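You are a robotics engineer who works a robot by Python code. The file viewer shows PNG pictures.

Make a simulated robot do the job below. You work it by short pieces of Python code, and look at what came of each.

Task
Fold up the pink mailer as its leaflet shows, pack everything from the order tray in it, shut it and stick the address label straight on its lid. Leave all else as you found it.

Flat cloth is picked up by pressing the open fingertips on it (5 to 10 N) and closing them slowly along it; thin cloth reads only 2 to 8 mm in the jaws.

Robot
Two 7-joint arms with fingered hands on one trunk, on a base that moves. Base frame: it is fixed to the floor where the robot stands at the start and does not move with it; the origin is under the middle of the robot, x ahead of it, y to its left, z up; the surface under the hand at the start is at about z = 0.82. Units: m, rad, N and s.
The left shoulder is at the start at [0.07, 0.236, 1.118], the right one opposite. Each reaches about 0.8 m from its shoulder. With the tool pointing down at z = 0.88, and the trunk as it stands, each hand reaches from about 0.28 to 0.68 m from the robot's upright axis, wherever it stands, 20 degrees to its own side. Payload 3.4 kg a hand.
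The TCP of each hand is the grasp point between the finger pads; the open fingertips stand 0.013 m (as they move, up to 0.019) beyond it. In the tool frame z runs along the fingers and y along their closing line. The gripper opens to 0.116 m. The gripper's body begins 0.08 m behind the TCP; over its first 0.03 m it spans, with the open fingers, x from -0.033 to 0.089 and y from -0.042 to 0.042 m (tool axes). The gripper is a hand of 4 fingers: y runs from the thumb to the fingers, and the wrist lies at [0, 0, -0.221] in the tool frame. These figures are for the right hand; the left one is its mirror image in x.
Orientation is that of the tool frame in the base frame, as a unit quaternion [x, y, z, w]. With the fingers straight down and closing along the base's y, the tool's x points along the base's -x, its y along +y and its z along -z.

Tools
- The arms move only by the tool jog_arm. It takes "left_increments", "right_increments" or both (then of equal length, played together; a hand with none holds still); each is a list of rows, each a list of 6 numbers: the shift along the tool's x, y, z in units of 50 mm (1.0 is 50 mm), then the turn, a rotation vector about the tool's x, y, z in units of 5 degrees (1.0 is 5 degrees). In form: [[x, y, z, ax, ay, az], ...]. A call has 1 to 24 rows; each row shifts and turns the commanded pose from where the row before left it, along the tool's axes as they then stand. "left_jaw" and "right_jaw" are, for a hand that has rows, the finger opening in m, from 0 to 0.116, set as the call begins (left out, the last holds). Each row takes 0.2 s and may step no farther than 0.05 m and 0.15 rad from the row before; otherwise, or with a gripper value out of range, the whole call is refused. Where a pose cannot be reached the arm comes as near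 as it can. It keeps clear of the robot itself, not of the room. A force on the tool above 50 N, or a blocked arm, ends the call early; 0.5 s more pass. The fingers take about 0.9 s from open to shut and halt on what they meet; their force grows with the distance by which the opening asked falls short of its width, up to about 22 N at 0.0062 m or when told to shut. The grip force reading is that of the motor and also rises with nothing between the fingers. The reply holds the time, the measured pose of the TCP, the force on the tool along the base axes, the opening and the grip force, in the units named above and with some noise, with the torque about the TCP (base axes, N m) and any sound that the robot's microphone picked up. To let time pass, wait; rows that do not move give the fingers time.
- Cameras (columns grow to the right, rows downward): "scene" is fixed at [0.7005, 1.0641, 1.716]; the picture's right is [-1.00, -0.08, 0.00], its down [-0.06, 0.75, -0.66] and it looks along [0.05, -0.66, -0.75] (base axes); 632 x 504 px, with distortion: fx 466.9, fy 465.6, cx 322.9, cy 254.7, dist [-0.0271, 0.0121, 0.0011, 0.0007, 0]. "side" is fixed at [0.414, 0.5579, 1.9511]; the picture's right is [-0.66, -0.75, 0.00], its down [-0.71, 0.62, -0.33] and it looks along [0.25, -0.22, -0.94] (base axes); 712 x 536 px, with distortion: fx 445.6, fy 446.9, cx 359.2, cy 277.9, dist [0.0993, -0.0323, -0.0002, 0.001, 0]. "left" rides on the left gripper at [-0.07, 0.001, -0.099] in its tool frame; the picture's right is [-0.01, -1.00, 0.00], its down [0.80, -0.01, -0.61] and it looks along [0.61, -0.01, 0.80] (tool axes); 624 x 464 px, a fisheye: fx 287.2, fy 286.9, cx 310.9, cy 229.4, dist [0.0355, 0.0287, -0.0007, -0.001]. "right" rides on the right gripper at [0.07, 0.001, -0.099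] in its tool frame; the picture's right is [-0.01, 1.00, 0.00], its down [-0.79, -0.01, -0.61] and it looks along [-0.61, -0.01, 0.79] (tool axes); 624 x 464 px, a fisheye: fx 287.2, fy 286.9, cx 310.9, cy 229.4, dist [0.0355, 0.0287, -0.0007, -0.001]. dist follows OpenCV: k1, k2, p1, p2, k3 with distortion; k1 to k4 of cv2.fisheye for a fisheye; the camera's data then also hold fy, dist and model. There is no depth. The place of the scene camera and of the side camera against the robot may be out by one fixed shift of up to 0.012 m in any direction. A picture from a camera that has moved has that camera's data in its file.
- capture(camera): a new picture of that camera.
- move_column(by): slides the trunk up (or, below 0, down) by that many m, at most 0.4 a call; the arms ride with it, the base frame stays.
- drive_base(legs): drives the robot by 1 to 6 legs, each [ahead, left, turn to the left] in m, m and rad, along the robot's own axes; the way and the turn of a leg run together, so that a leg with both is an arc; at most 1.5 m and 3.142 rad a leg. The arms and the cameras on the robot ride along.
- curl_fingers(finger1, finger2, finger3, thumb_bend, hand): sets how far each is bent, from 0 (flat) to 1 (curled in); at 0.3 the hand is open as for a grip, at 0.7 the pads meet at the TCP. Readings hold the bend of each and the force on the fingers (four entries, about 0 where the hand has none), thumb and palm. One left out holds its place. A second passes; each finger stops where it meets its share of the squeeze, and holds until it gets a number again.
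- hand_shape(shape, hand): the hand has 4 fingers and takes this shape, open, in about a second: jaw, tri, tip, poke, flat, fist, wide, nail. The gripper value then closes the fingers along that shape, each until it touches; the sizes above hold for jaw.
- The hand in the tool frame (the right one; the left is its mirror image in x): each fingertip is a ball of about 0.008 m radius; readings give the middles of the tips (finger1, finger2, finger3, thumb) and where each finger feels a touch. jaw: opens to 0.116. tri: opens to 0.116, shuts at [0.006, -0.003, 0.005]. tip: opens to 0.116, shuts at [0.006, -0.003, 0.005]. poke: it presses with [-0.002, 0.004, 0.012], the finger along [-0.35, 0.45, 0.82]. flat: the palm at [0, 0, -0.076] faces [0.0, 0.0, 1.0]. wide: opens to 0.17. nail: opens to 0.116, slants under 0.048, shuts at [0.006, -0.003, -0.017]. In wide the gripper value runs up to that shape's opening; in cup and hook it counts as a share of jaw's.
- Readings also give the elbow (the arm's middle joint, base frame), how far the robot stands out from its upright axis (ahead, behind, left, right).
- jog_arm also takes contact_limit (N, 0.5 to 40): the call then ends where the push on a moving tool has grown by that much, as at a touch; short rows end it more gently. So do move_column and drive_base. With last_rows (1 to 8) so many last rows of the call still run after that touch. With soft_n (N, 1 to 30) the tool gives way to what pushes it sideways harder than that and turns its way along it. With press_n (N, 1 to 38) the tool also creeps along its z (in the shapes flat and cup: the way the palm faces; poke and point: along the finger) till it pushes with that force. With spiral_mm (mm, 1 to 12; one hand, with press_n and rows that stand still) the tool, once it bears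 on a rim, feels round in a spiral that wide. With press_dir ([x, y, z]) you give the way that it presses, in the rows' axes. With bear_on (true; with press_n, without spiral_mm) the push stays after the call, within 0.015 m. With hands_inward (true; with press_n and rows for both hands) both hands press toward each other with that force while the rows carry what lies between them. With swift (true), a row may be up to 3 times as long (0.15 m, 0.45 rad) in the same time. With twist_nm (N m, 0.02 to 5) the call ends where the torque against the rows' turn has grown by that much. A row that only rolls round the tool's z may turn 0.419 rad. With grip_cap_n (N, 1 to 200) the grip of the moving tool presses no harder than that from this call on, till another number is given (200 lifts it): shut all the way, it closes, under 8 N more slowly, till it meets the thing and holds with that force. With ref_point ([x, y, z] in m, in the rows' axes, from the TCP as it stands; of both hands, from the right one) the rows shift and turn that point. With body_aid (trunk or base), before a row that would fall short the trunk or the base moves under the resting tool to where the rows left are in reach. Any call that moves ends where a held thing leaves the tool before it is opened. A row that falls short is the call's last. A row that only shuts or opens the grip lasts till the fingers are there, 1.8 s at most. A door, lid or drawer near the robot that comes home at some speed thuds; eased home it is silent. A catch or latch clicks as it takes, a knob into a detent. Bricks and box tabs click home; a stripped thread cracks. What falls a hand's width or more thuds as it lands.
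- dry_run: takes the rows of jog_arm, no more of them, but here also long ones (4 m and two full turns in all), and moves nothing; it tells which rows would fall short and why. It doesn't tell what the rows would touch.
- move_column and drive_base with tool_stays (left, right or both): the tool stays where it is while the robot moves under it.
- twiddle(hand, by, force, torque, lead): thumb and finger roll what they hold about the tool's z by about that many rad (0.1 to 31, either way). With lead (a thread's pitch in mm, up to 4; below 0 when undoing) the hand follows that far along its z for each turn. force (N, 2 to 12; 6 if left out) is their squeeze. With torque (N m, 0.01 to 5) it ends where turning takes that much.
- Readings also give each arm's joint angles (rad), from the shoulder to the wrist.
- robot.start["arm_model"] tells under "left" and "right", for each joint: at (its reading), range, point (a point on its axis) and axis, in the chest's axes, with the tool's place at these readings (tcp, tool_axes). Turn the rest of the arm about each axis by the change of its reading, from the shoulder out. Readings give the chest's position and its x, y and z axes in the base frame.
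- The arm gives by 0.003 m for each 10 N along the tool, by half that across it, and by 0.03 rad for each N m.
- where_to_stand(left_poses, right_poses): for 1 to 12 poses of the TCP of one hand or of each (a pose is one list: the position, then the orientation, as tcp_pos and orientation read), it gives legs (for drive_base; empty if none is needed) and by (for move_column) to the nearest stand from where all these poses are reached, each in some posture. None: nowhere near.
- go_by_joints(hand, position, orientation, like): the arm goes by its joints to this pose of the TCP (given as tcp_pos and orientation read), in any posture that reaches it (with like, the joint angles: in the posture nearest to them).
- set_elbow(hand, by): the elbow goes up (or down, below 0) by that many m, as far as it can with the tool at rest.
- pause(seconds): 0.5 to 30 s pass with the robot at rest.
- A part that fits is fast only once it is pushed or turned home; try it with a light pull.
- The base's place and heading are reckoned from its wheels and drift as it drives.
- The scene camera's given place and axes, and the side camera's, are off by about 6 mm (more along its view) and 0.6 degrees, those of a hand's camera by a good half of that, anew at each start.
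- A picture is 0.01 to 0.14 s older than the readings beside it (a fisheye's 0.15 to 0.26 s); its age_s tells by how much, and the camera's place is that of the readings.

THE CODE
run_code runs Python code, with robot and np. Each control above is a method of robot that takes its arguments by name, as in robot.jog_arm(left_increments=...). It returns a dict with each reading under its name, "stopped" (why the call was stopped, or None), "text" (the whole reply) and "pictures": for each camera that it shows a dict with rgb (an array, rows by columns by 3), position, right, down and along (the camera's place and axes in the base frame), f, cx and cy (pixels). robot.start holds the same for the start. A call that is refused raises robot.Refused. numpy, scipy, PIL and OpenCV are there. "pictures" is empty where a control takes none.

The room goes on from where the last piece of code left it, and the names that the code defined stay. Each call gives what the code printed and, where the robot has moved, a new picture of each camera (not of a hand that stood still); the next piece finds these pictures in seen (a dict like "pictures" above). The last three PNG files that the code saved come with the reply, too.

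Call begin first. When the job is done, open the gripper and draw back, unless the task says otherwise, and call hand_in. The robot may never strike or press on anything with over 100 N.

Request:
begin()

```text
The code runs in /workdir/runs/start0.
clock: 0.0
left_tcp_pos: [0.4564, 0.3332, 1.0573]
left_orientation: [0.0, 1.0, 0.0, 0.0]
left_ft_force: [-0.4, 0.1, -0.5]
left_moment: [-0.04, -0.03, -0.01]
left_grip_width: 0.1162
left_grip_force: 0.0
left_shape: jaw
left_bend: [0.3, 0.3, 0.3, 0.3]
left_finger forces: [0.1, 0.1, 0.0, 0.1, 0.0, 0.0]
left_fingertips: [[-0.0193, 0.0657, 0.0046], [0.0187, 0.0659, 0.0043], [0.0195, -0.0657, 0.0052], [-0.0197, -0.066, 0.0043]]
left_joint angles: [1.709, 1.107, -1.241, 1.691, -1.445, 2.011, -0.949]
left_elbow: [0.2134, 0.4685, 1.1479]
right_tcp_pos: [0.5231, -0.1882, 1.0526]
right_orientation: [0.0, 1.0, 0.0, -0.001]
right_ft_force: [0.6, 0.8, 0.5]
right_moment: [-0.01, -0.02, 0.02]
right_grip_width: 0.116
right_grip_force: 0.1
right_shape: jaw
right_bend: [0.3, 0.3, 0.3, 0.3]
right_finger forces: [0.1, 0.0, 0.0, 0.0, 0.0, 0.1]
right_fingertips: [[0.0193, 0.066, 0.0049], [-0.0189, 0.0656, 0.0052], [-0.0189, -0.0666, 0.0051], [0.019, -0.0664, 0.0046]]
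right_joint angles: [1.639, 0.599, -1.169, 1.405, -1.59, 2.012, 2.382]
right_elbow: [0.313, -0.3688, 1.1469]
trunk travel left (down, up): [-0.625, 0.315]
robot x, y, heading: [0.0003, 0.0008, 0.0]
stands out: [0.573, 0.263, 0.538, 0.443]
chest position: [0.003, 0.0006, 1.1196]
chest axes: [[1.0, 0.0, -0.003], [0.0, 1.0, -0.0006], [0.003, 0.0006, 1.0]]
at 0 s; pictures: scene, right, left, side
```

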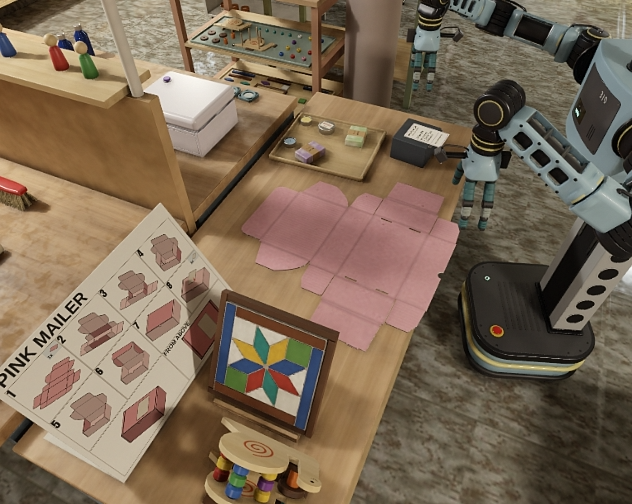

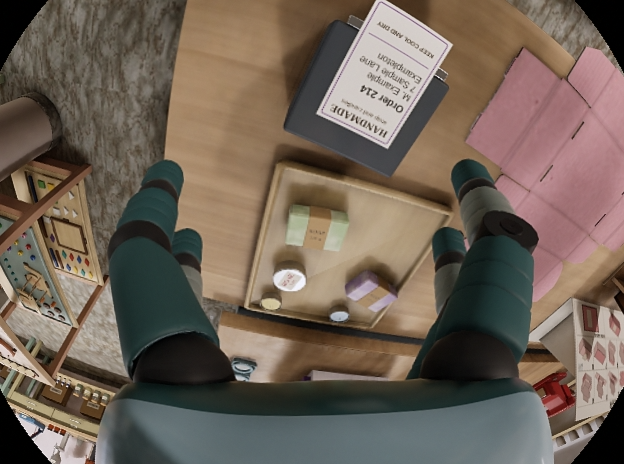

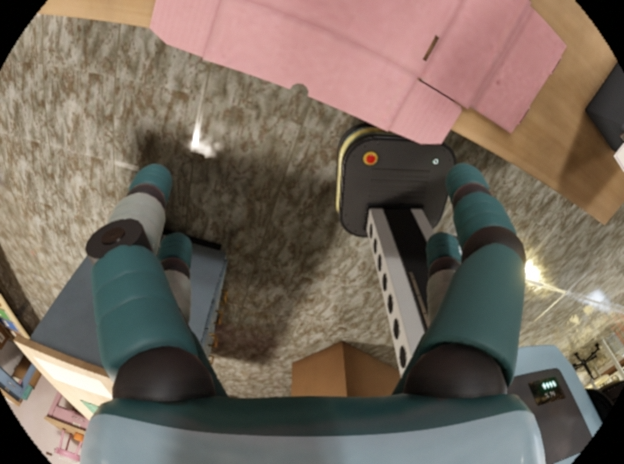

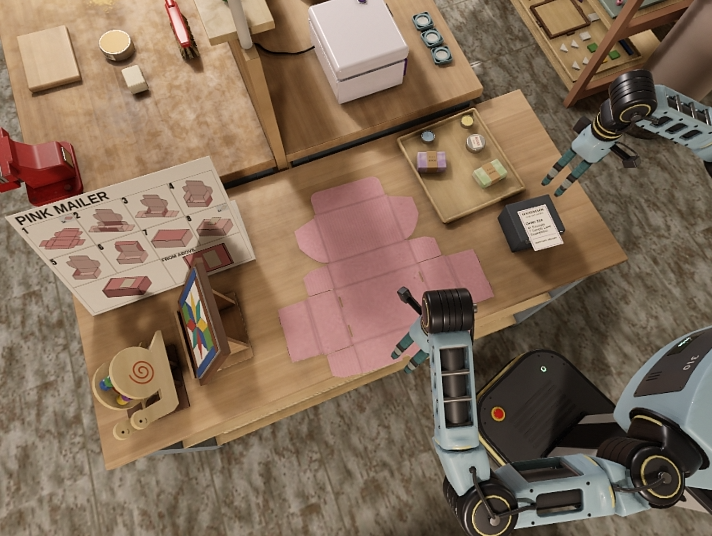

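```python
from PIL import Image
import cv2, json
S=robot.start
print(S.keys())
for k,v in S['pictures'].items():
    print(k,{a:(b if a!='rgb' else b.shape) for a,b in v.items()})
print(S['arm_model'])
def crop(img,box,s,name):
    im=Image.fromarray(img).crop(box); im=im.resize((int(im.width*s),int(im.height*s)),Image.LANCZOS); im.save(name)
crop(S['pictures']['scene']['rgb'],(0,190,250,490),4,'a.png')
crop(S['pictures']['side']['rgb'],(0,140,270,330),5,'b.png')
crop(S['pictures']['side']['rgb'],(260,90,580,390),4,'c.png')
```

```text
dict_keys(['stopped', 'text', 'clock', 'left_tcp_pos', 'left_orientation', 'left_ft_force', 'left_moment', 'left_grip_width', 'left_grip_force', 'left_shape', 'left_bend', 'left_finger forces', 'left_fingertips', 'left_joint angles', 'left_elbow', 'right_tcp_pos', 'right_orientation', 'right_ft_force', 'right_moment', 'right_grip_width', 'right_grip_force', 'right_shape', 'right_bend', 'right_finger forces', 'right_fingertips', 'right_joint angles', 'right_elbow', 'trunk travel left (down, up)', 'robot x, y, heading', 'stands out', 'chest position', 'chest axes', 'pictures', 'arm_model'])
scene {'position': array([0.7005, 1.0641, 1.716 ]), 'right': array([-0.9968, -0.0803,  0.    ]), 'down': array([-0.0605,  0.7513, -0.6571]), 'along': array([ 0.0528, -0.655 , -0.7538]), 'f': 466.9, 'cx': 322.9, 'cy': 254.7, 'fy': 465.6, 'dist': array([-0.0271,  0.0121,  0.0011,  0.0007,  0.    ]), 'model': 'radial', 'age_s': 0.113, 'rgb': (504, 632, 3)}
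right {'position': array([ 0.4527, -0.1881,  1.1522]), 'right': array([ 9.1e-03,  1.0e+00, -8.0e-04]), 'down': array([ 0.7955, -0.0067,  0.6059]), 'along': array([ 0.6059, -0.0062, -0.7956]), 'f': 287.2, 'cx': 310.9, 'cy': 229.4, 'fy': 286.9, 'dist': array([ 0.0355,  0.0287, -0.0007, -0.001 ]), 'model': 'fisheye', 'age_s': 0.228, 'rgb': (464, 624, 3)}
left {'position': array([0.5265, 0.3344, 1.1573]), 'right': array([ 0.0092, -1.    ,  0.0014]), 'down': array([-0.7943, -0.0065,  0.6075]), 'along': array([-0.6075, -0.0066, -0.7943]), 'f': 287.2, 'cx': 310.9, 'cy': 229.4, 'fy': 286.9, 'dist': array([ 0.0355,  0.0287, -0.0007, -0.001 ]), 'model': 'fisheye', 'age_s': 0.208, 'rgb': (464, 624, 3)}
side {'position': array([0.414 , 0.5579, 1.9511]), 'right': array([-0.6605, -0.7508,  0.    ]), 'down': array([-0.7075,  0.6224, -0.3348]), 'along': array([ 0.2513, -0.2211, -0.9423]), 'f': 445.6, 'cx': 359.2, 'cy': 277.9, 'fy': 446.9, 'dist': array([ 0.0993, -0.0323, -0.0002,  0.001 ,  0.    ]), 'model': 'radial', 'age_s': 0.105, 'rgb': (536, 712, 3)}
{'left': {'at': [1.70955, 1.10724, -1.24058, 1.69087, -1.44583, 2.01097, -0.94876], 'range': [[-1.15192, 2.96706], [-0.40143, 2.56563], [-2.56563, 2.56563], [0.03491, 2.51327], [-2.86234, 2.86234], [-2.00713, 2.00713], [-3.00197, 3.00197]], 'point': [[0.0667, 0.1686, 0.0004], [0.0667, 0.2355, 0.0004], [0.103, 0.3088, 0.0056], [0.2104, 0.4679, 0.0305], [0.297, 0.4407, 0.0755], [0.4482, 0.3319, 0.1641], [0.4485, 0.3319, 0.1091]], 'axis': [[0.0, -1.0, -0.0006], [-0.1412, -0.0006, 0.99], [-0.4427, -0.8944, -0.0637], [0.4208, -0.1445, -0.8956], [-0.733, 0.5274, -0.4295], [0.5827, 0.8127, 0.0035], [-0.005, -0.0007, 1.0]], 'slides': [False, False, False, False, False, False, False], 'tcp': [0.4494, 0.332, -0.0573], 'tool_axes': [[-1.0, 0.0, -0.005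], [0.0, 1.0, 0.0007], [0.005, 0.0007, -1.0]]}, 'right': {'at': [1.63817, 0.59847, -1.16937, 1.40429, -1.58965, 2.01184, 2.38307], 'range': [[-1.15192, 2.96706], [-0.40143, 2.56563], [-2.56563, 2.56563], [0.03491, 2.51327], [-2.86234, 2.86234], [-2.00713, 2.00713], [-3.00197, 3.00197]], 'point': [[0.0667, -0.1698, 0.0002], [0.0667, -0.2367, 0.0002], [0.1343, -0.283, 0.0049], [0.3061, -0.369, 0.0282], [0.3873, -0.3248, 0.0696], [0.5152, -0.1894, 0.1584], [0.5155, -0.1893, 0.1034]], 'axis': [[0.0, -1.0, -0.0006], [0.0702, 0.0006, -0.9975], [0.8241, -0.5635, 0.0577], [-0.2842, -0.3233, 0.9026], [0.6197, 0.6563, 0.4303], [-0.726, 0.6877, -0.0033], [0.005, 0.0005, -1.0]], 'slides': [False, False, False, False, False, False, False], 'tcp': [0.5163, -0.1893, -0.0631], 'tool_axes': [[-1.0, -0.0002, -0.005], [-0.0002, 1.0, 0.0005], [0.005, 0.0005, -1.0]]}}
at 0 s; pictures: a.png, b.png, c.png
```

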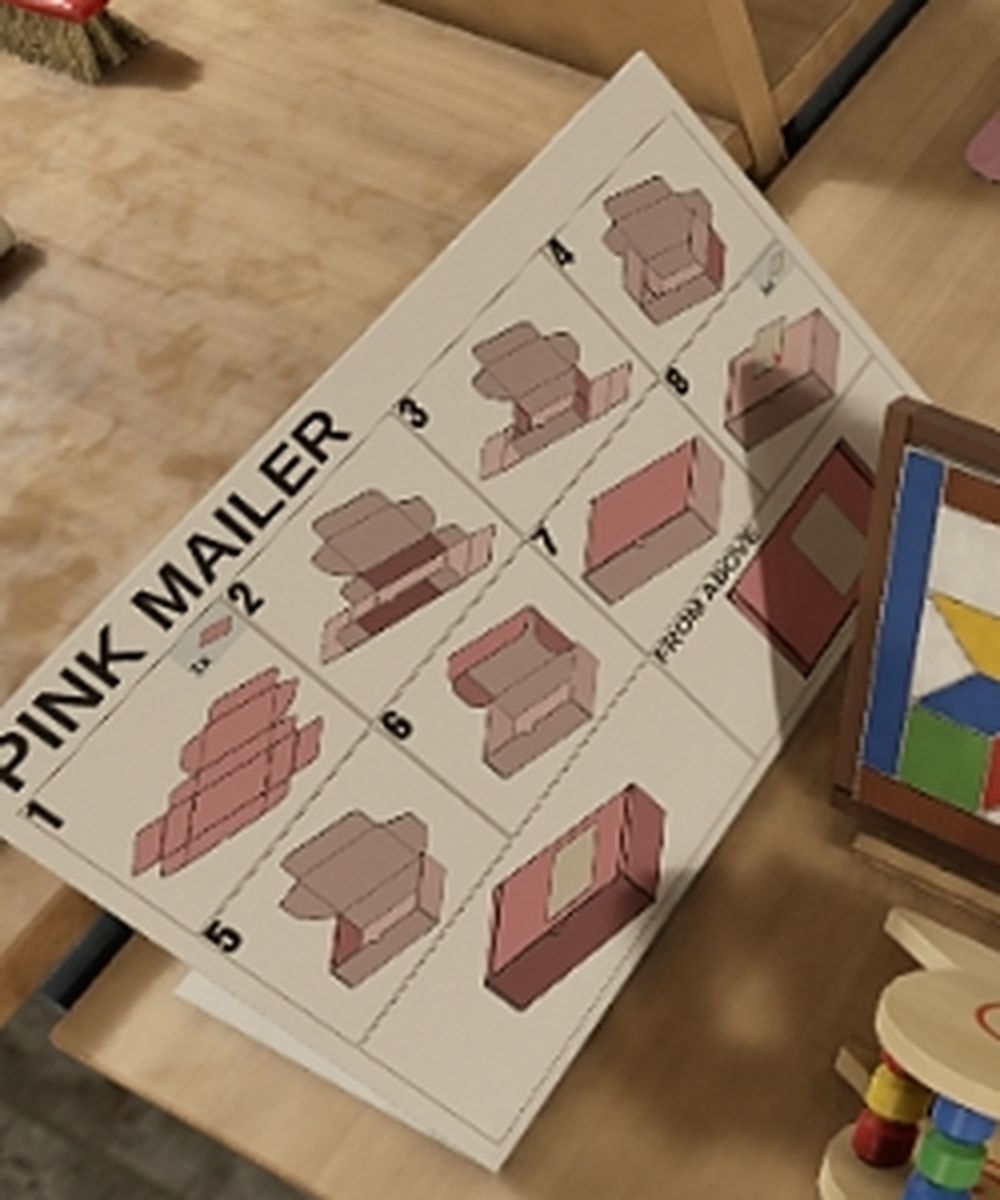

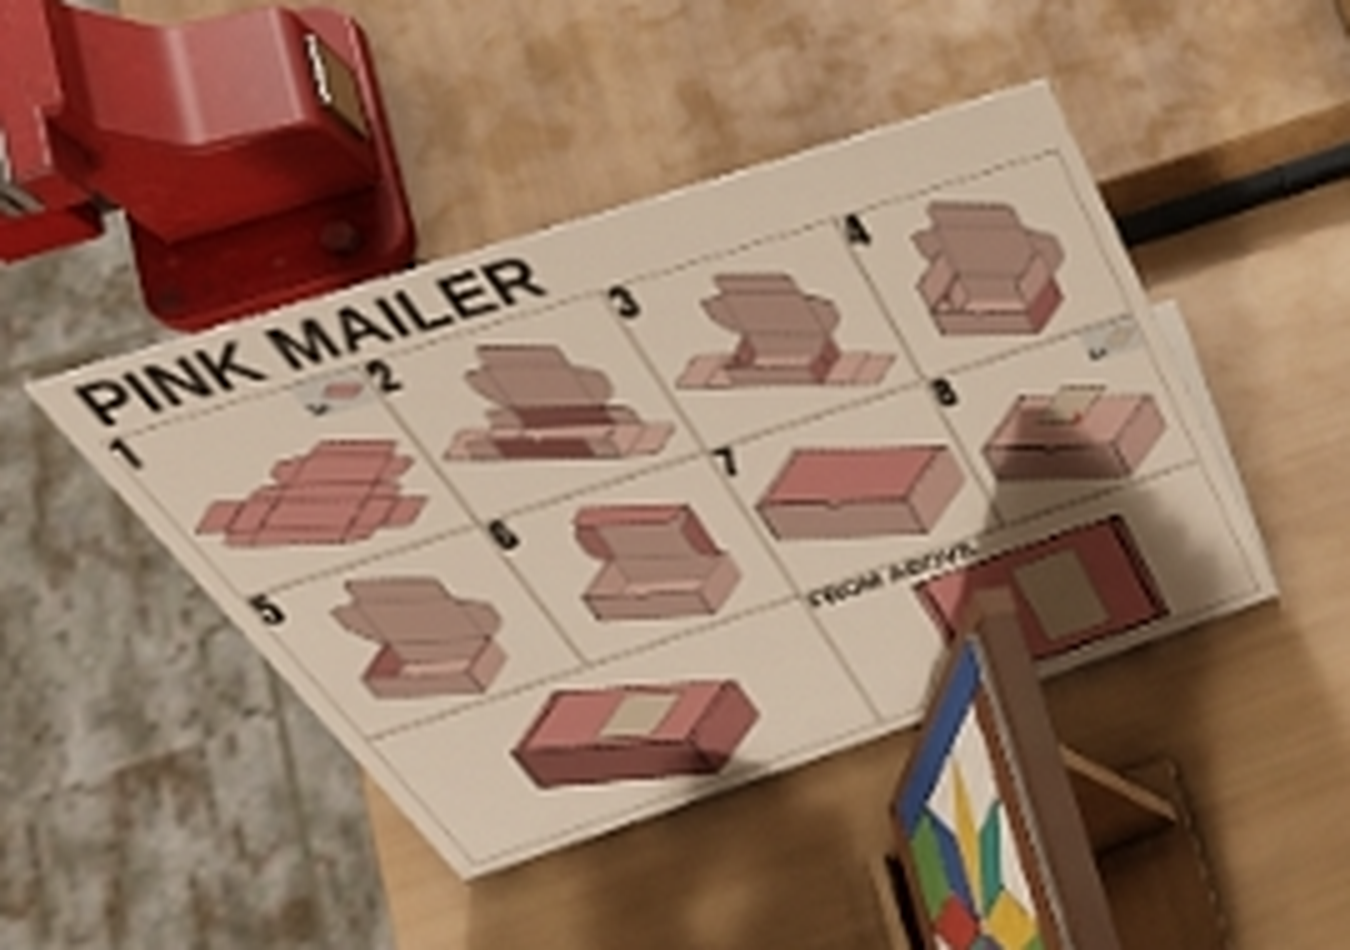

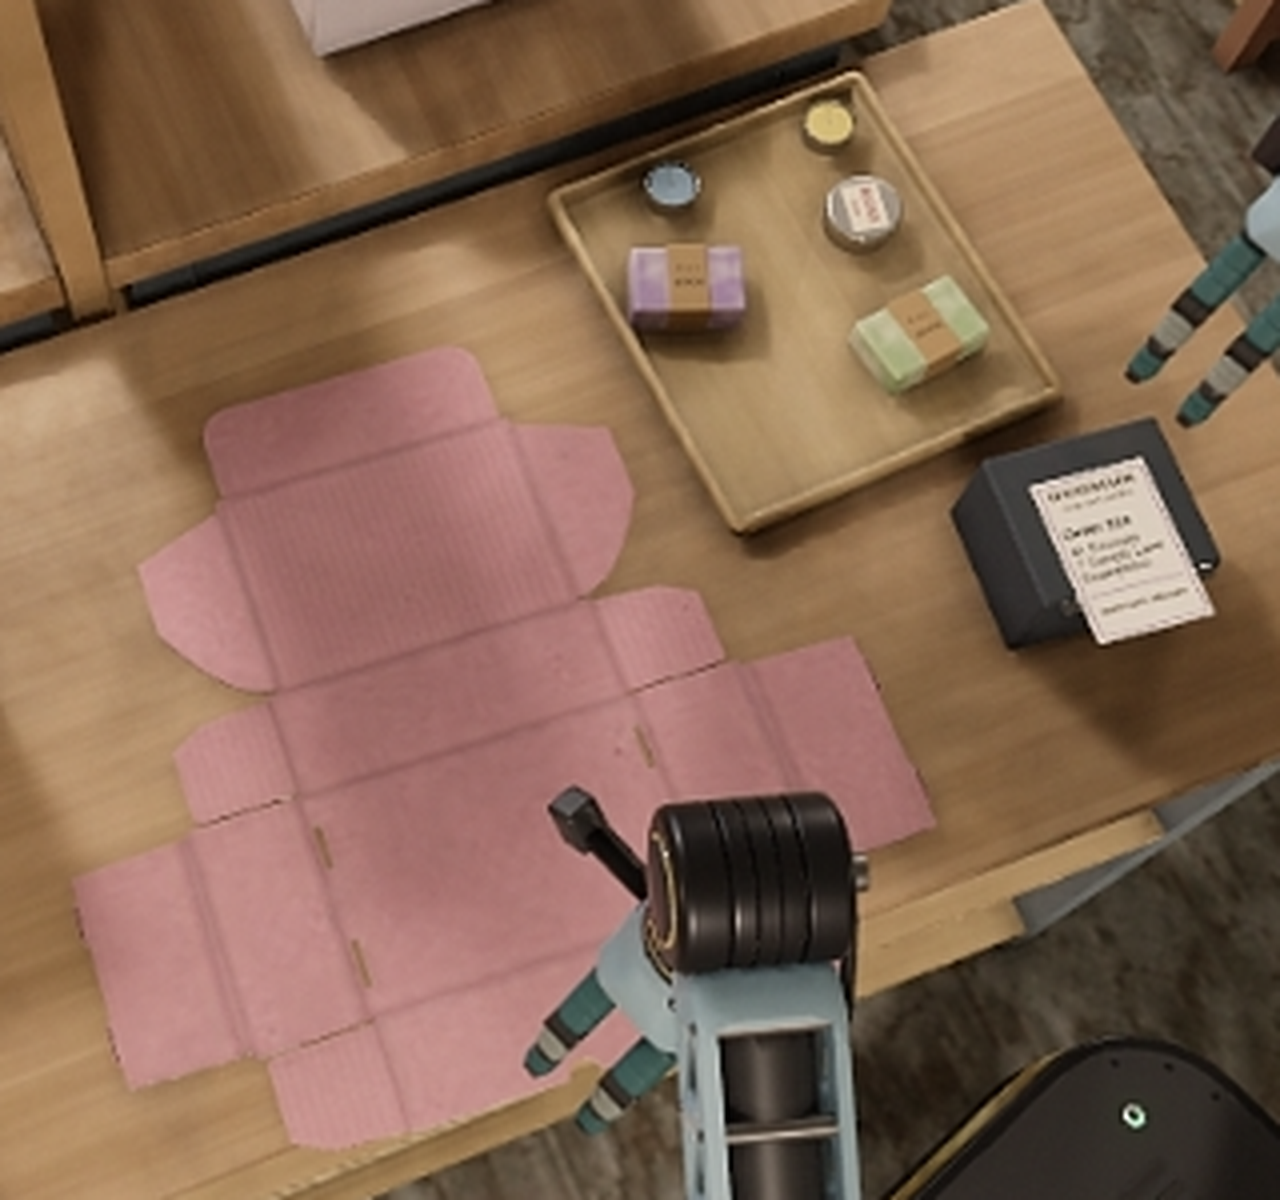

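```python
from scipy.spatial.transform import Rotation as Rot
np.set_printoptions(precision=4,suppress=True,linewidth=160)
def camR(c): return np.array([c['right'],c['down'],c['along']],float)
def proj(c,P):
    P=np.asarray(P,float); sh=P.shape[:-1]; P=P.reshape(-1,3)
    q=(P-c['position'])@camR(c).T
    d=c['dist']
    if c['model']=='fisheye':
        r=np.hypot(q[:,0],q[:,1]); th=np.arctan2(r,q[:,2])
        td=th*(1+d[0]*th**2+d[1]*th**4+d[2]*th**6+d[3]*th**8)
        s=td/np.maximum(r,1e-9); x=q[:,0]*s; y=q[:,1]*s
    else:
        a=q[:,0]/q[:,2]; b=q[:,1]/q[:,2]; r2=a*a+b*b
        k=1+d[0]*r2+d[1]*r2**2+d[4]*r2**3
        x=a*k+2*d[2]*a*b+d[3]*(r2+2*a*a); y=b*k+d[2]*(r2+2*b*b)+2*d[3]*a*b
    return np.stack([c['f']*x+c['cx'],c['fy']*y+c['cy']],-1).reshape(sh+(2,))
def ray(c,uv):
    uv=np.asarray(uv,float).reshape(-1,2)
    K=np.array([[c['f'],0,c['cx']],[0,c['fy'],c['cy']],[0,0,1]])
    if c['model']=='fisheye':
        x=(uv[:,0]-c['cx'])/c['f']; y=(uv[:,1]-c['cy'])/c['fy']; td=np.hypot(x,y); th=td.copy(); d=c['dist']
        for i in range(30):
            f=th*(1+d[0]*th**2+d[1]*th**4+d[2]*th**6+d[3]*th**8)-td
            th-=f/(1+3*d[0]*th**2+5*d[1]*th**4+7*d[2]*th**6+9*d[3]*th**8)
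        s=np.sin(th)/np.maximum(td,1e-9); q=np.stack([x*s,y*s,np.cos(th)],-1)
    else:
        u=cv2.undistortPoints(uv.reshape(-1,1,2),K,np.array(c['dist'],float)).reshape(-1,2)
        q=np.c_[u,np.ones(len(u))]
    q=q@camR(c); return q/np.linalg.norm(q,axis=1,keepdims=True)
def onz(c,uv,z):
    r=ray(c,uv); t=(z-c['position'][2])/r[:,2]; return c['position']+r*t[:,None]
def tri(obs):
    A=np.zeros((3,3));b=np.zeros(3)
    for c,uv in obs:
        r=ray(c,uv)[0]; M=np.eye(3)-np.outer(r,r); A+=M; b+=M@c['position']
    p=np.linalg.solve(A,b); return p,[float(np.linalg.norm(proj(c,p)-uv)) for c,uv in obs]
def plane_view(c,o,u,v,ur,vr,res=0.001):
    us=np.arange(ur[0],ur[1],res); vs=np.arange(vr[1],vr[0],-res)
    U,V=np.meshgrid(us,vs); P=np.asarray(o)+U[...,None]*np.asarray(u)+V[...,None]*np.asarray(v)
    m=proj(c,P).astype(np.float32)
    return cv2.remap(c['rgb'],m[...,0],m[...,1],cv2.INTER_CUBIC)
def grid(img,ur,vr,res,step=0.05):
    img=img.copy(); ov=img.copy()
    for x in np.arange(np.ceil(ur[0]/step)*step,ur[1],step):
        px=int(round((x-ur[0])/res)); cv2.line(ov,(px,0),(px,img.shape[0]),(0,255,255),1)
    for y in np.arange(np.ceil(vr[0]/step)*step,vr[1],step):
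        py=int(round((vr[1]-y)/res)); cv2.line(ov,(0,py),(img.shape[1],py),(0,255,255),1)
    img=cv2.addWeighted(ov,0.3,img,0.7,0)
    for x in np.arange(np.ceil(ur[0]/step)*step,ur[1],step):
        px=int(round((x-ur[0])/res)); cv2.putText(img,'%d'%round(x*1000),(px+2,12),0,0.4,(255,255,0),1)
    for y in np.arange(np.ceil(vr[0]/step)*step,vr[1],step):
        py=int(round((vr[1]-y)/res)); cv2.putText(img,'%d'%round(y*1000),(2,py-2),0,0.4,(255,255,0),1)
    return img
def save(img,n): Image.fromarray(img).save(n)
P0=S['pictures']
# top view: u = -y , v = x
for n in ['scene','side']:
    im=plane_view(P0[n],[0,0,0.82],[0,-1,0],[1,0,0],(-0.9,0.5),(0.2,1.2),0.001)
    save(grid(im,(-0.9,0.5),(0.2,1.2),0.001,0.1),n+'_top.png')
```

```text
at 0 s; pictures: scene_top.png, side_top.png
```

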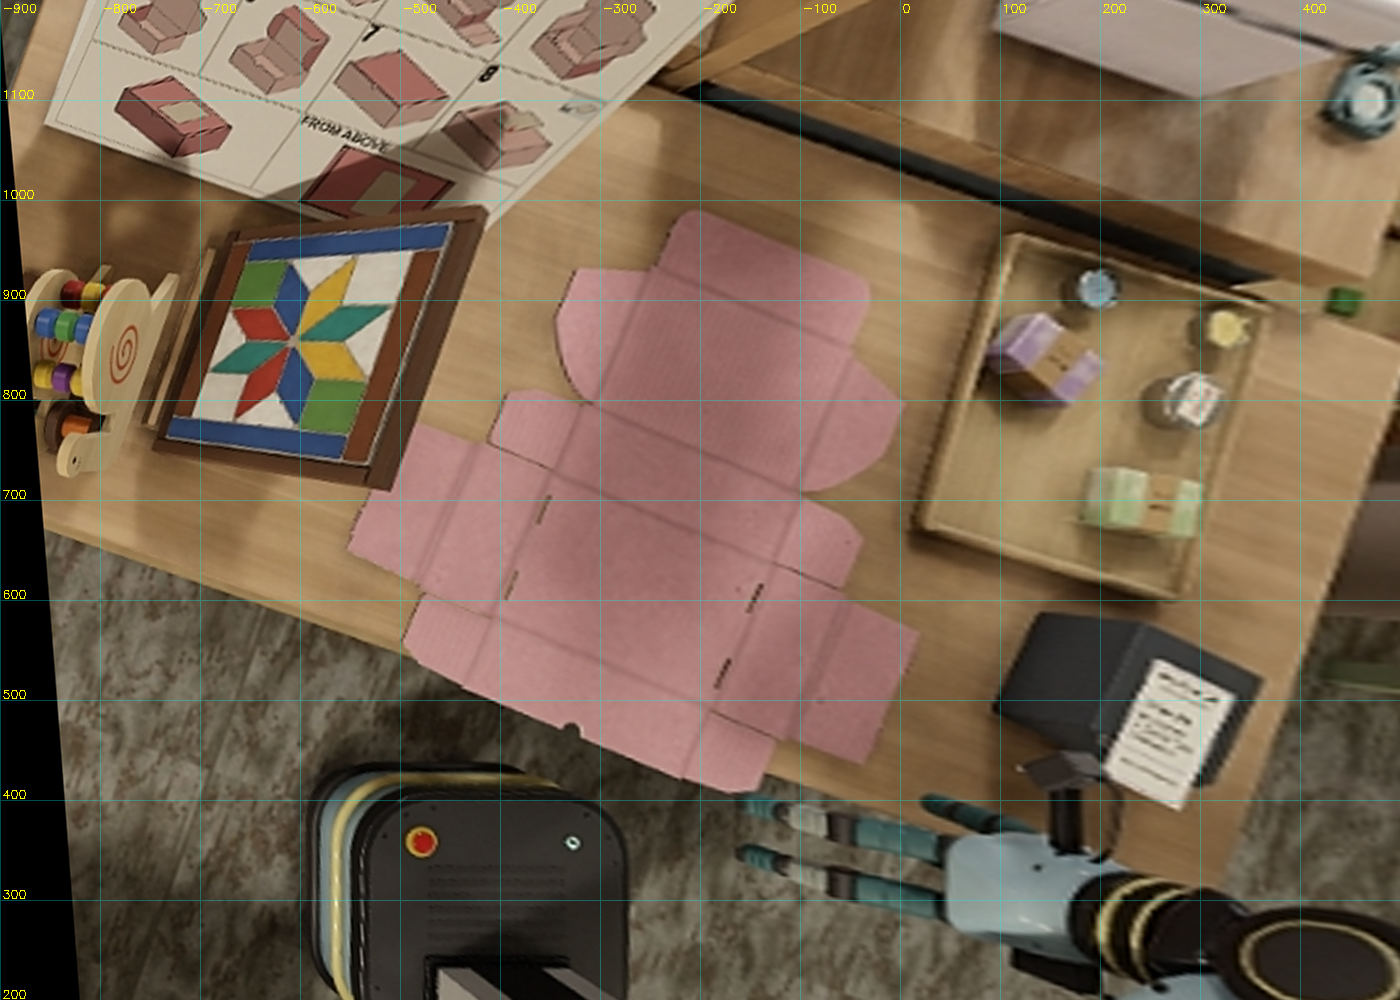

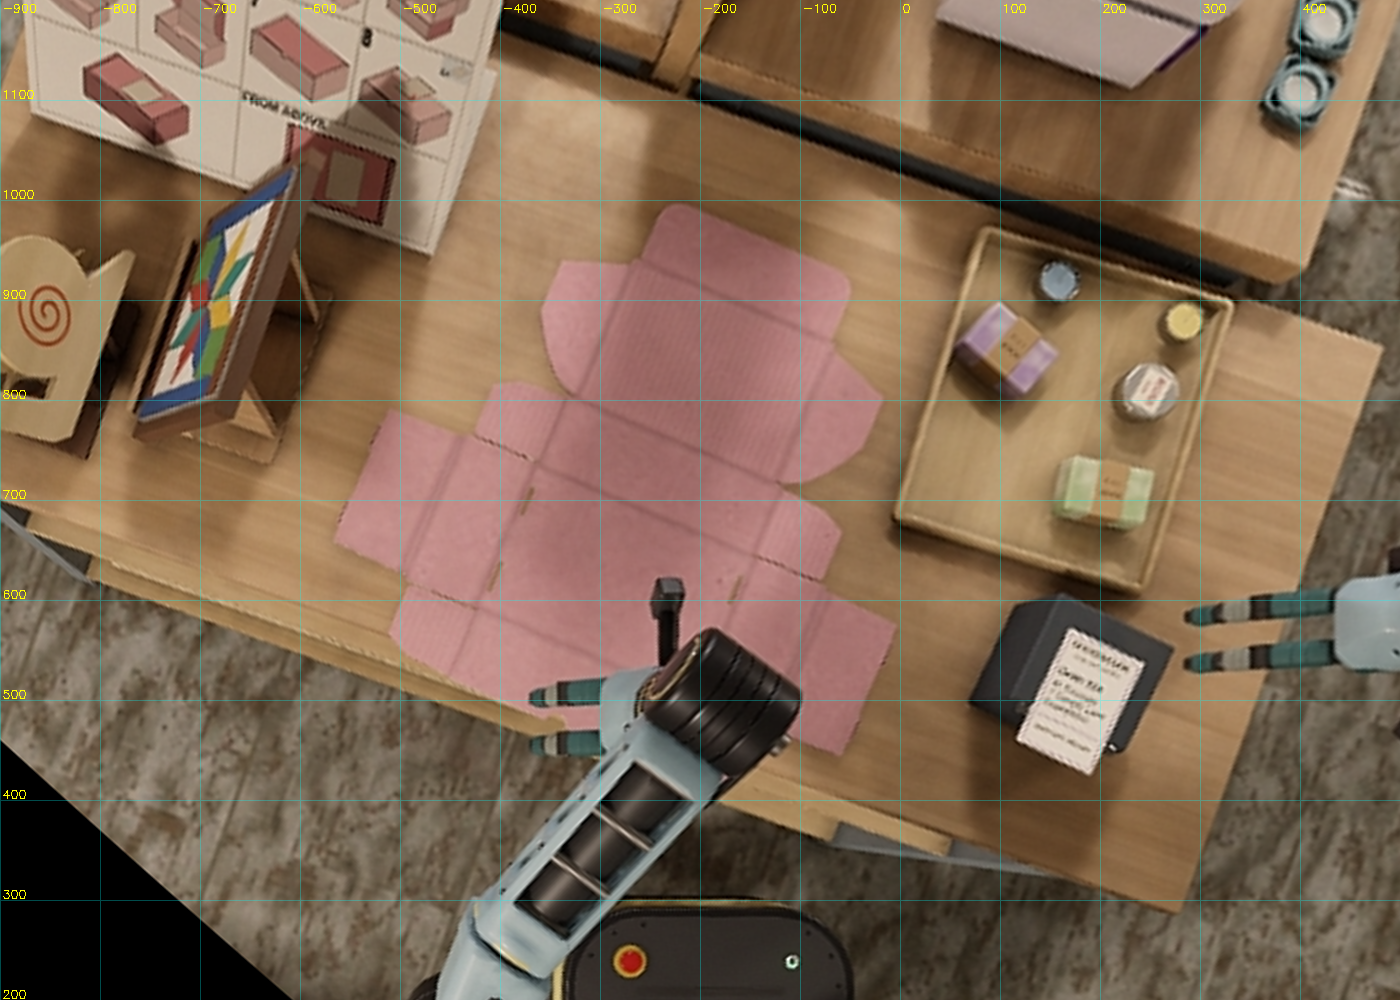

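```python
ims=[]
for n in ['left','side','scene']:
    im=plane_view(P0[n],[0,0,0.0],[0,-1,0],[1,0,0],(-1.5,1.0),(-1.2,1.2),0.0025)
    save(grid(im,(-1.5,1.0),(-1.2,1.2),0.0025,0.2),n+'_floor.png')
```

```text
at 0 s; pictures: left_floor.png, side_floor.png, scene_floor.png
```

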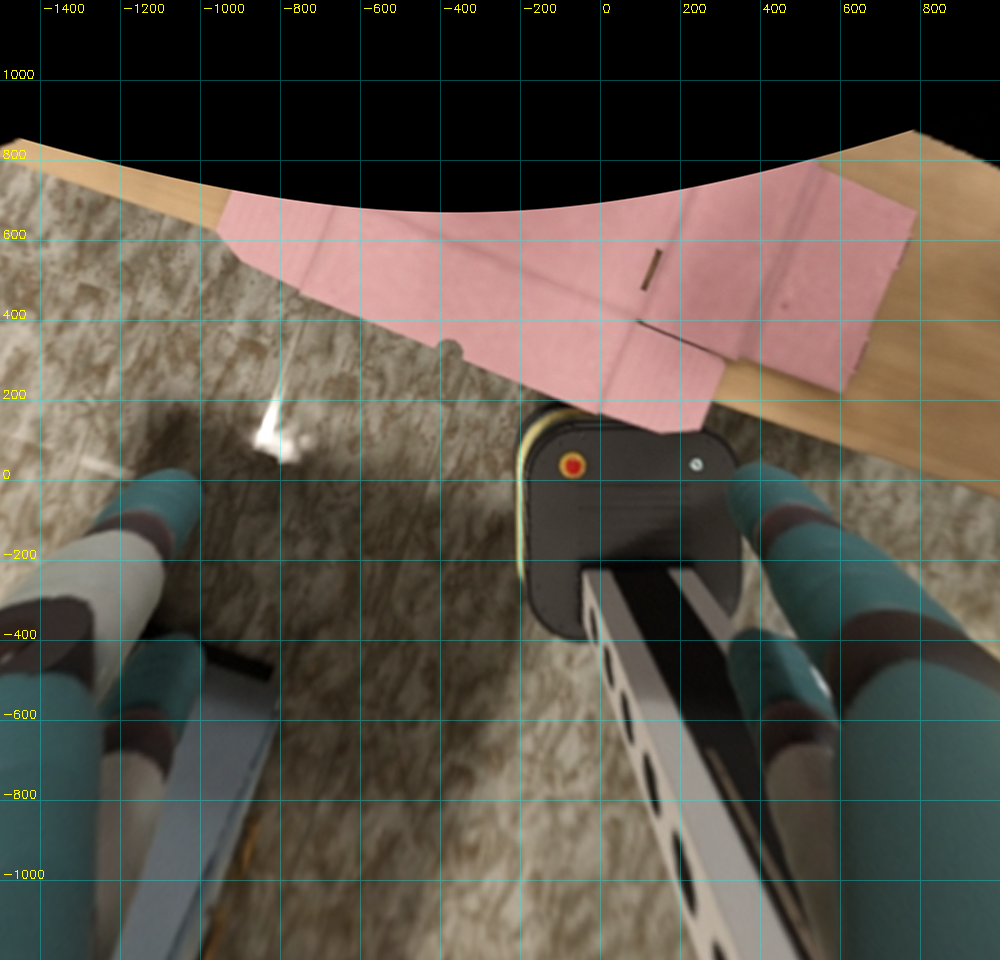

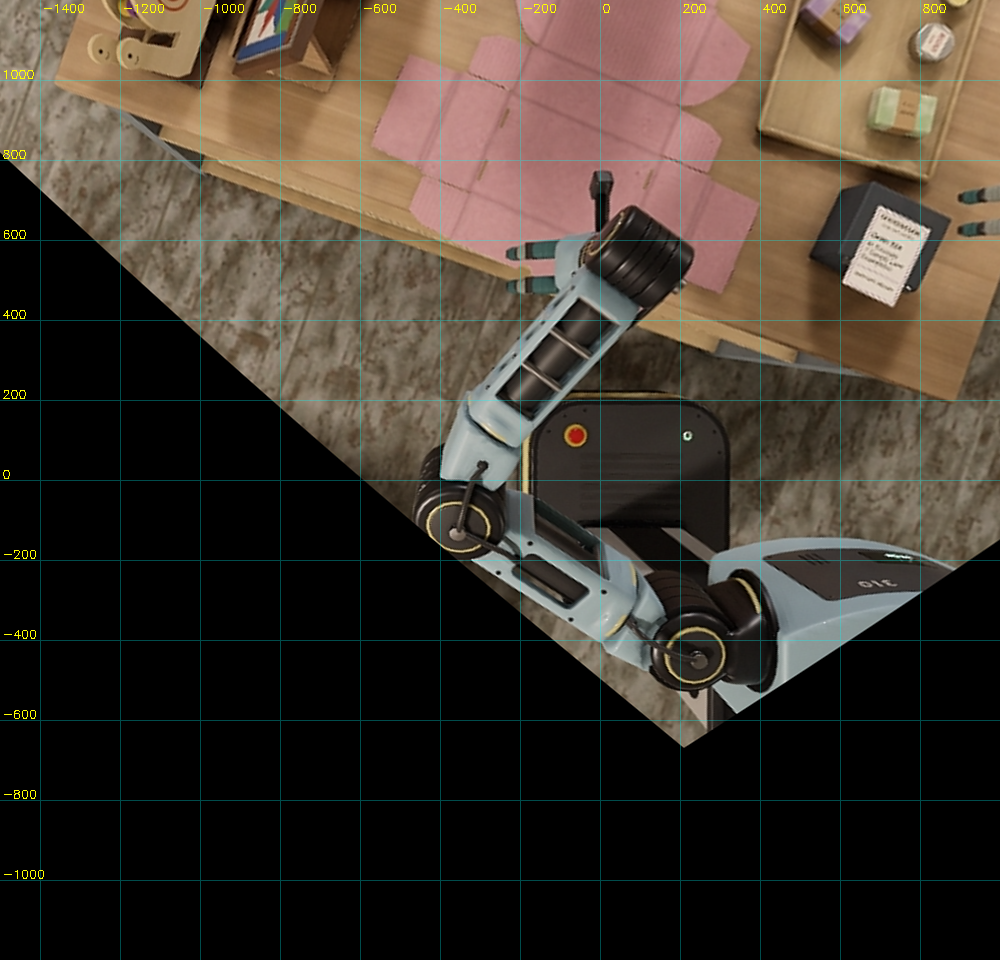

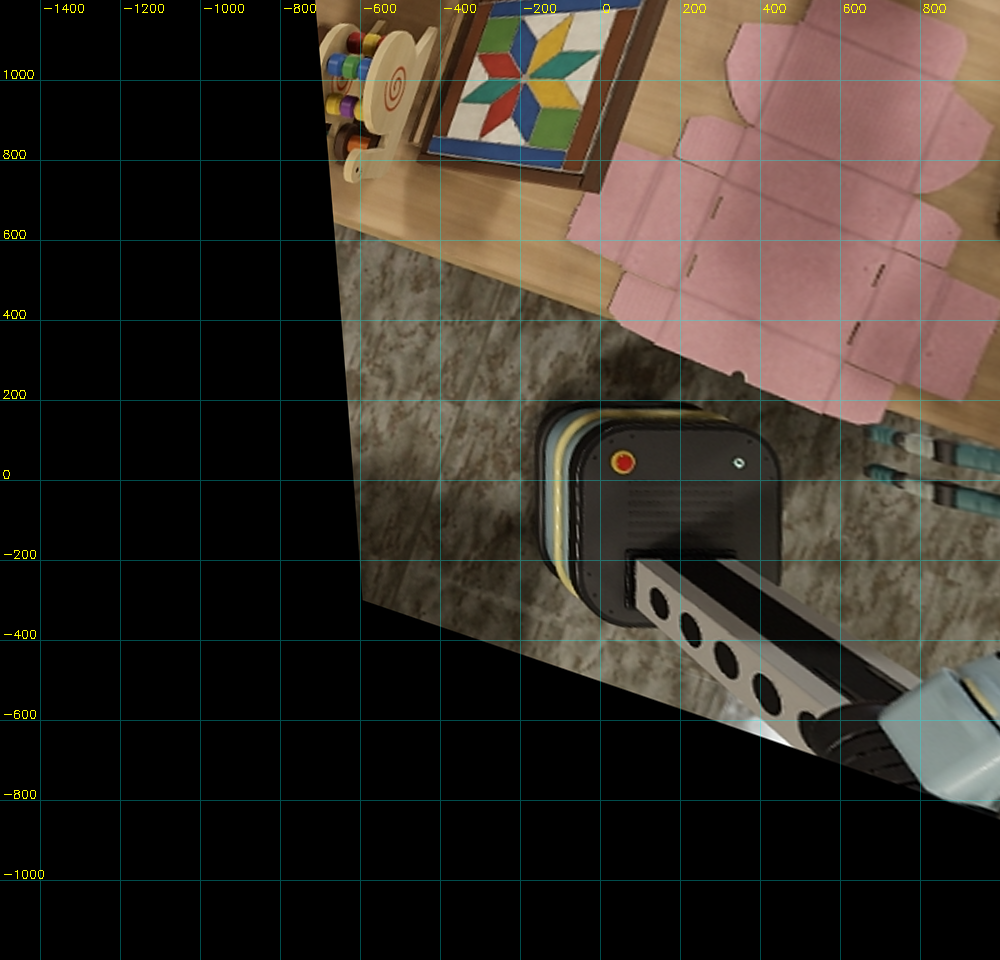

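```python
ST={}
def upd(r):
    for k,v in r.items():
        if k!='pictures': ST[k]=v
    return r
upd(S)
def brief(r=None):
    r=r or ST
    print('t',r['clock'],'stopped',r['stopped'],'base',r['robot x, y, heading'],'chest',r['chest position'])
    for h in ['left','right']:
        print(' ',h,np.array(r[h+'_tcp_pos']),np.array(r[h+'_orientation']),'F',r[h+'_ft_force'],'w',r[h+'_grip_width'],'q',r[h+'_joint angles'])
r=upd(robot.move_column(by=0.25)); brief()
r=upd(robot.drive_base(legs=[[0.0,0.455,0.0],[0,0,-0.40],[0.17,0.07,0]])); brief(); print(r['text'])
```

```text
t 3.6 stopped None base [0.0003, 0.0008, 0.0] chest [0.0029, 0.0008, 1.3704]
  left [0.456  0.3322 1.3081] [ 0.     1.    -0.001  0.   ] F [0.2, -0.4, -0.1] w 0.1162 q [1.688, 1.108, -1.222, 1.696, -1.454, 2.012, -0.948]
  right [ 0.5231 -0.1876  1.3017] [ 0.     1.    -0.001 -0.001] F [-0.2, 0.1, -0.2] w 0.116 q [1.625, 0.599, -1.159, 1.41, -1.6, 2.014, 2.384]
t 9.7 stopped None base [0.1852, 0.4472, -0.412] chest [0.1869, 0.4466, 1.3711]
  left [0.734  0.5688 1.3067] [ 0.205  0.979  0.    -0.002] F [0.2, -0.4, -0.6] w 0.1162 q [1.688, 1.107, -1.222, 1.695, -1.454, 2.012, -0.948]
  right [0.5853 0.0641 1.3007] [ 0.206  0.979 -0.001 -0.002] F [0.2, 0.0, -0.8] w 0.116 q [1.625, 0.599, -1.159, 1.408, -1.599, 2.016, 2.384]
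clock: 9.7
left_tcp_pos: [0.734, 0.5688, 1.3067]
left_orientation: [0.205, 0.979, 0.0, -0.002]
left_ft_force: [0.2, -0.4, -0.6]
left_moment: [0.0, 0.01, 0.01]
left_grip_width: 0.1162
left_grip_force: 0.0
left_shape: jaw
left_bend: [0.3, 0.3, 0.3, 0.3]
left_finger forces: [0.0, 0.1, 0.0, 0.1, 0.0, 0.0]
left_fingertips: [[-0.0193, 0.0657, 0.0046], [0.0187, 0.0659, 0.0043], [0.0195, -0.0657, 0.0052], [-0.0197, -0.066, 0.0043]]
left_joint angles: [1.688, 1.107, -1.222, 1.695, -1.454, 2.012, -0.948]
left_elbow: [0.5665, 0.7909, 1.3976]
right_tcp_pos: [0.5853, 0.0641, 1.3007]
right_orientation: [0.206, 0.979, -0.001, -0.002]
right_ft_force: [0.2, 0.0, -0.8]
right_moment: [0.0, 0.02, 0.03]
right_grip_width: 0.116
right_grip_force: 0.1
right_shape: jaw
right_bend: [0.3, 0.3, 0.3, 0.3]
right_finger forces: [0.1, 0.1, 0.0, 0.0, 0.1, 0.0]
right_fingertips: [[0.0193, 0.066, 0.0049], [-0.0189, 0.0656, 0.0052], [-0.0189, -0.0666, 0.0051], [0.019, -0.0664, 0.0046]]
right_joint angles: [1.625, 0.599, -1.159, 1.408, -1.599, 2.016, 2.384]
right_elbow: [0.314, -0.0145, 1.3968]
trunk travel left (down, up): [-0.877, 0.063]
robot x, y, heading: [0.1852, 0.4472, -0.412]
stands out: [0.576, 0.263, 0.539, 0.442]
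chest position: [0.1869, 0.4466, 1.3711]
chest axes: [[0.9158, -0.4017, -0.0045], [0.4017, 0.9158, -0.0012], [0.0046, -0.0007, 1.0]]
at 10 s; pictures: scene, right, left, side
```

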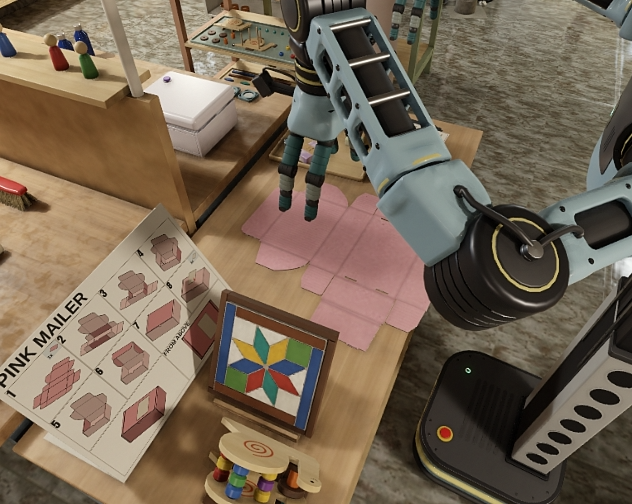

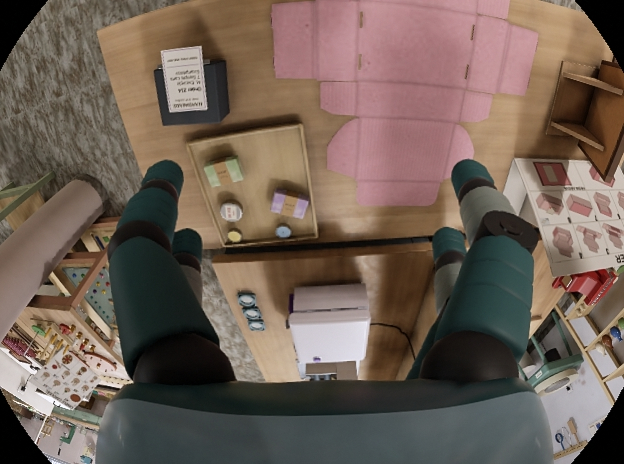

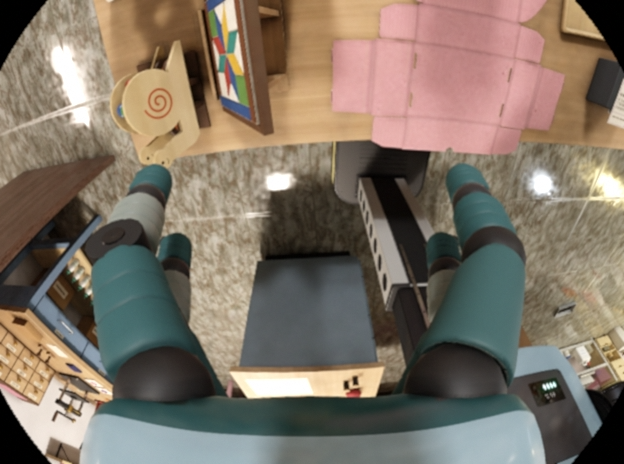

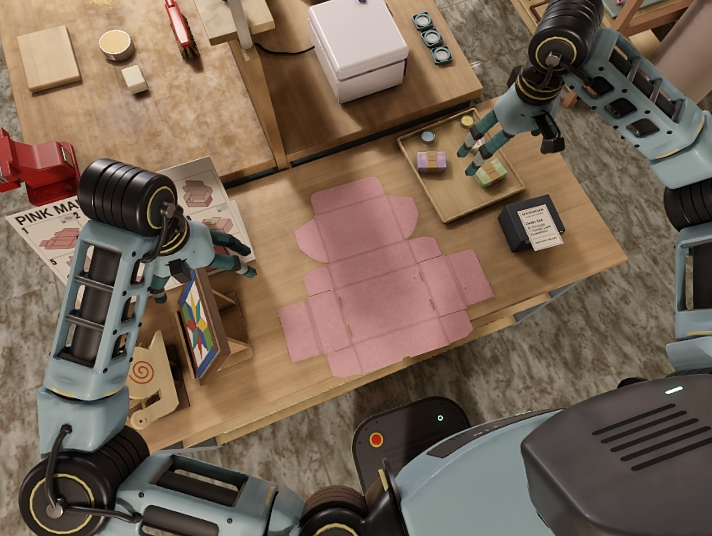

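```python
from scipy.spatial.transform import Slerp
from scipy.optimize import least_squares
AM=S['arm_model']
def fk_chest(h,q,full=False):
    m=AM[h]; Rr=np.eye(3); t=np.zeros(3); pts=[]
    for i in range(7):
        a=np.array(m['axis'][i]); a=a/np.linalg.norm(a); p=np.array(m['point'][i])
        pts.append(Rr@p+t)
        Ri=Rot.from_rotvec(a*(q[i]-m['at'][i])).as_matrix()
        t=t+Rr@(p-Ri@p); Rr=Rr@Ri
    p=Rr@np.array(m['tcp'])+t; Rt=Rr@np.array(m['tool_axes']).T
    return (p,Rt,np.array(pts)) if full else (p,Rt)
def fk(h,q,dz=0,full=False):
    C=np.array(ST['chest axes']).T; c=np.array(ST['chest position'])+[0,0,dz]
    p,Rt,pts=fk_chest(h,q,True)
    if full: return C@p+c,C@Rt,pts@C.T+c
    return C@p+c,C@Rt
for h in ['left','right']:
    p,Rt=fk(h,ST[h+'_joint angles']); print(p,ST[h+'_tcp_pos'],Rot.from_matrix(Rt).as_quat(),ST[h+'_orientation'])
# work frame (mm): u right, v ahead, w up
WO=np.array([0.603,0.28,0.82]); WH=-0.40
def setW(o,hd):
    global WO,WH,WR
    WO=np.array(o,float); WH=hd
    WR=np.array([[np.sin(hd),np.cos(hd),0],[-np.cos(hd),np.sin(hd),0],[0,0,1]])
setW(WO,WH)
def w2b(p): return np.asarray(p,float)@WR.T/1000+WO
def b2w(p): return (np.asarray(p,float)-WO)@WR*1000
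def pose(h):
    return b2w(ST[h+'_tcp_pos']), WR.T@Rot.from_quat(ST[h+'_orientation']).as_matrix()
def nrm(v): v=np.asarray(v,float); return v/np.linalg.norm(v)
def ori(z,y):
    z=nrm(z); y=np.asarray(y,float); y=nrm(y-z*(y@z)); return np.array([np.cross(y,z),y,z]).T
def rot(ax,deg): return Rot.from_rotvec(nrm(ax)*np.radians(deg)).as_matrix()
U_,V_,Z_=np.eye(3)
def force(h): return WR.T@np.array(ST[h+'_ft_force'])
def tips(h):
    p,Rm=pose(h); return p+np.array(ST[h+'_fingertips'])*1000@Rm.T
def show():
    print('t',ST['clock'],'stopped',ST['stopped'],'chestz',ST['chest position'][2])
    for h in ['left','right']:
        p,Rm=pose(h)
        print(' ',h[0],'p',p.round(1),'z',Rm[:,2].round(2),'y',Rm[:,1].round(2),'F',force(h).round(1),'w',round(ST[h+'_grip_width']*1000,1),ST[h+'_shape'],'ff',ST[h+'_finger forces'],'q',np.round(ST[h+'_joint angles'],2))
def ik(h,p,Rm,q0=None,dz=0,wq=0.02):
    pb=w2b(p); Rb=WR@Rm; rg=np.array(AM[h]['range'])
    if q0 is None: q0=ST[h+'_joint angles']
    q0=np.clip(q0,rg[:,0]+0.021,rg[:,1]-0.021)
    def f(q):
        a,b=fk(h,q,dz); return np.r_[(a-pb)*10,Rot.from_matrix(b@Rb.T).as_rotvec(),wq*(q-q0)]
    s=least_squares(f,q0,bounds=(rg[:,0]+0.02,rg[:,1]-0.02))
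    return s.x,np.linalg.norm(s.fun[:3])*100,np.degrees(np.linalg.norm(s.fun[3:6]))
def topv(c,z=0,ur=(-350,350),vr=(-200,400),res=0.6,step=50,g=True):
    im=plane_view(c,w2b([0,0,z]),WR[:,0],WR[:,1],np.array(ur)/1000,np.array(vr)/1000,res/1000)
    return grid(im,np.array(ur)/1000,np.array(vr)/1000,res/1000,step/1000) if g else im
show()
for h in ['left','right']:
    print(np.round(b2w(fk(h,ST[h+'_joint angles'],full=True)[2])))
    print(fk_chest(h,np.zeros(7),True))
save(topv(seen['side']),'a.png'); save(topv(seen['right']),'b.png'); save(topv(seen['left']),'c.png')
```

```text
[0.7316 0.5699 1.3086] [0.734, 0.5688, 1.3067] [ 0.2056  0.9786 -0.0002 -0.0002] [0.205, 0.979, 0.0, -0.002]
[0.5828 0.0653 1.3031] [0.5853, 0.0641, 1.3007] [ 0.2059  0.9786 -0.0007 -0.0013] [0.206, 0.979, -0.001, -0.002]
t 9.7 stopped None chestz 1.3711
  l p [-317.     8.2  486.7] z [ 0. -0. -1.] y [-1.    0.01 -0.  ] F [ 0.3  0.3 -0.6] w 116.2 jaw ff [0.0, 0.1, 0.0, 0.1, 0.0, 0.0] q [ 1.69  1.11 -1.22  1.7  -1.45  2.01 -0.95]
  r p [205.7  67.8 480.7] z [ 0. -0. -1.] y [-1.    0.01 -0.  ] F [-0.1  0.2 -0.8] w 116.0 jaw ff [0.1, 0.1, 0.0, 0.0, 0.1, 0.0] q [ 1.62  0.6  -1.16  1.41 -1.6   2.02  2.38]
[[-159. -379.  551.]
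 [-226. -378.  551.]
 [-299. -341.  555.]
 [-457. -231.  577.]
 [-428. -144.  622.]
 [-317.    6.  710.]
 [-317.    6.  655.]]
(array([ 0.0689,  0.2359, -0.7978]), array([[-0.0001,  1.    ,  0.0031],
       [ 1.    ,  0.0001,  0.0006],
       [ 0.0006,  0.0031, -1.    ]]), array([[ 0.0667,  0.1686,  0.0004],
       [ 0.0667,  0.2355,  0.0004],
       [ 0.0669,  0.2355, -0.0815],
       [ 0.0961,  0.2357, -0.2729],
       [ 0.0677,  0.2357, -0.3701],
       [ 0.0683,  0.2358, -0.5764],
       [ 0.0684,  0.2359, -0.6314]]))
[[ 179. -384.  551.]
 [ 246. -385.  551.]
 [ 293. -318.  555.]
 [ 382. -147.  575.]
 [ 339.  -65.  616.]
 [ 205.   66.  705.]
 [ 205.   65.  650.]]
(array([ 0.0689, -0.2363, -0.7983]), array([[-0.0002,  1.    ,  0.003 ],
       [ 1.    ,  0.0002,  0.0005],
       [ 0.0005,  0.003 , -1.    ]]), array([[ 0.0667, -0.1698,  0.0002],
       [ 0.0667, -0.2367,  0.0002],
       [ 0.0669, -0.2367, -0.0819],
       [ 0.0962, -0.2366, -0.2732],
       [ 0.0678, -0.2366, -0.3704],
       [ 0.0684, -0.2364, -0.5768],
       [ 0.0685, -0.2365, -0.6318]]))
at 10 s; pictures: a.png, b.png, c.png
```

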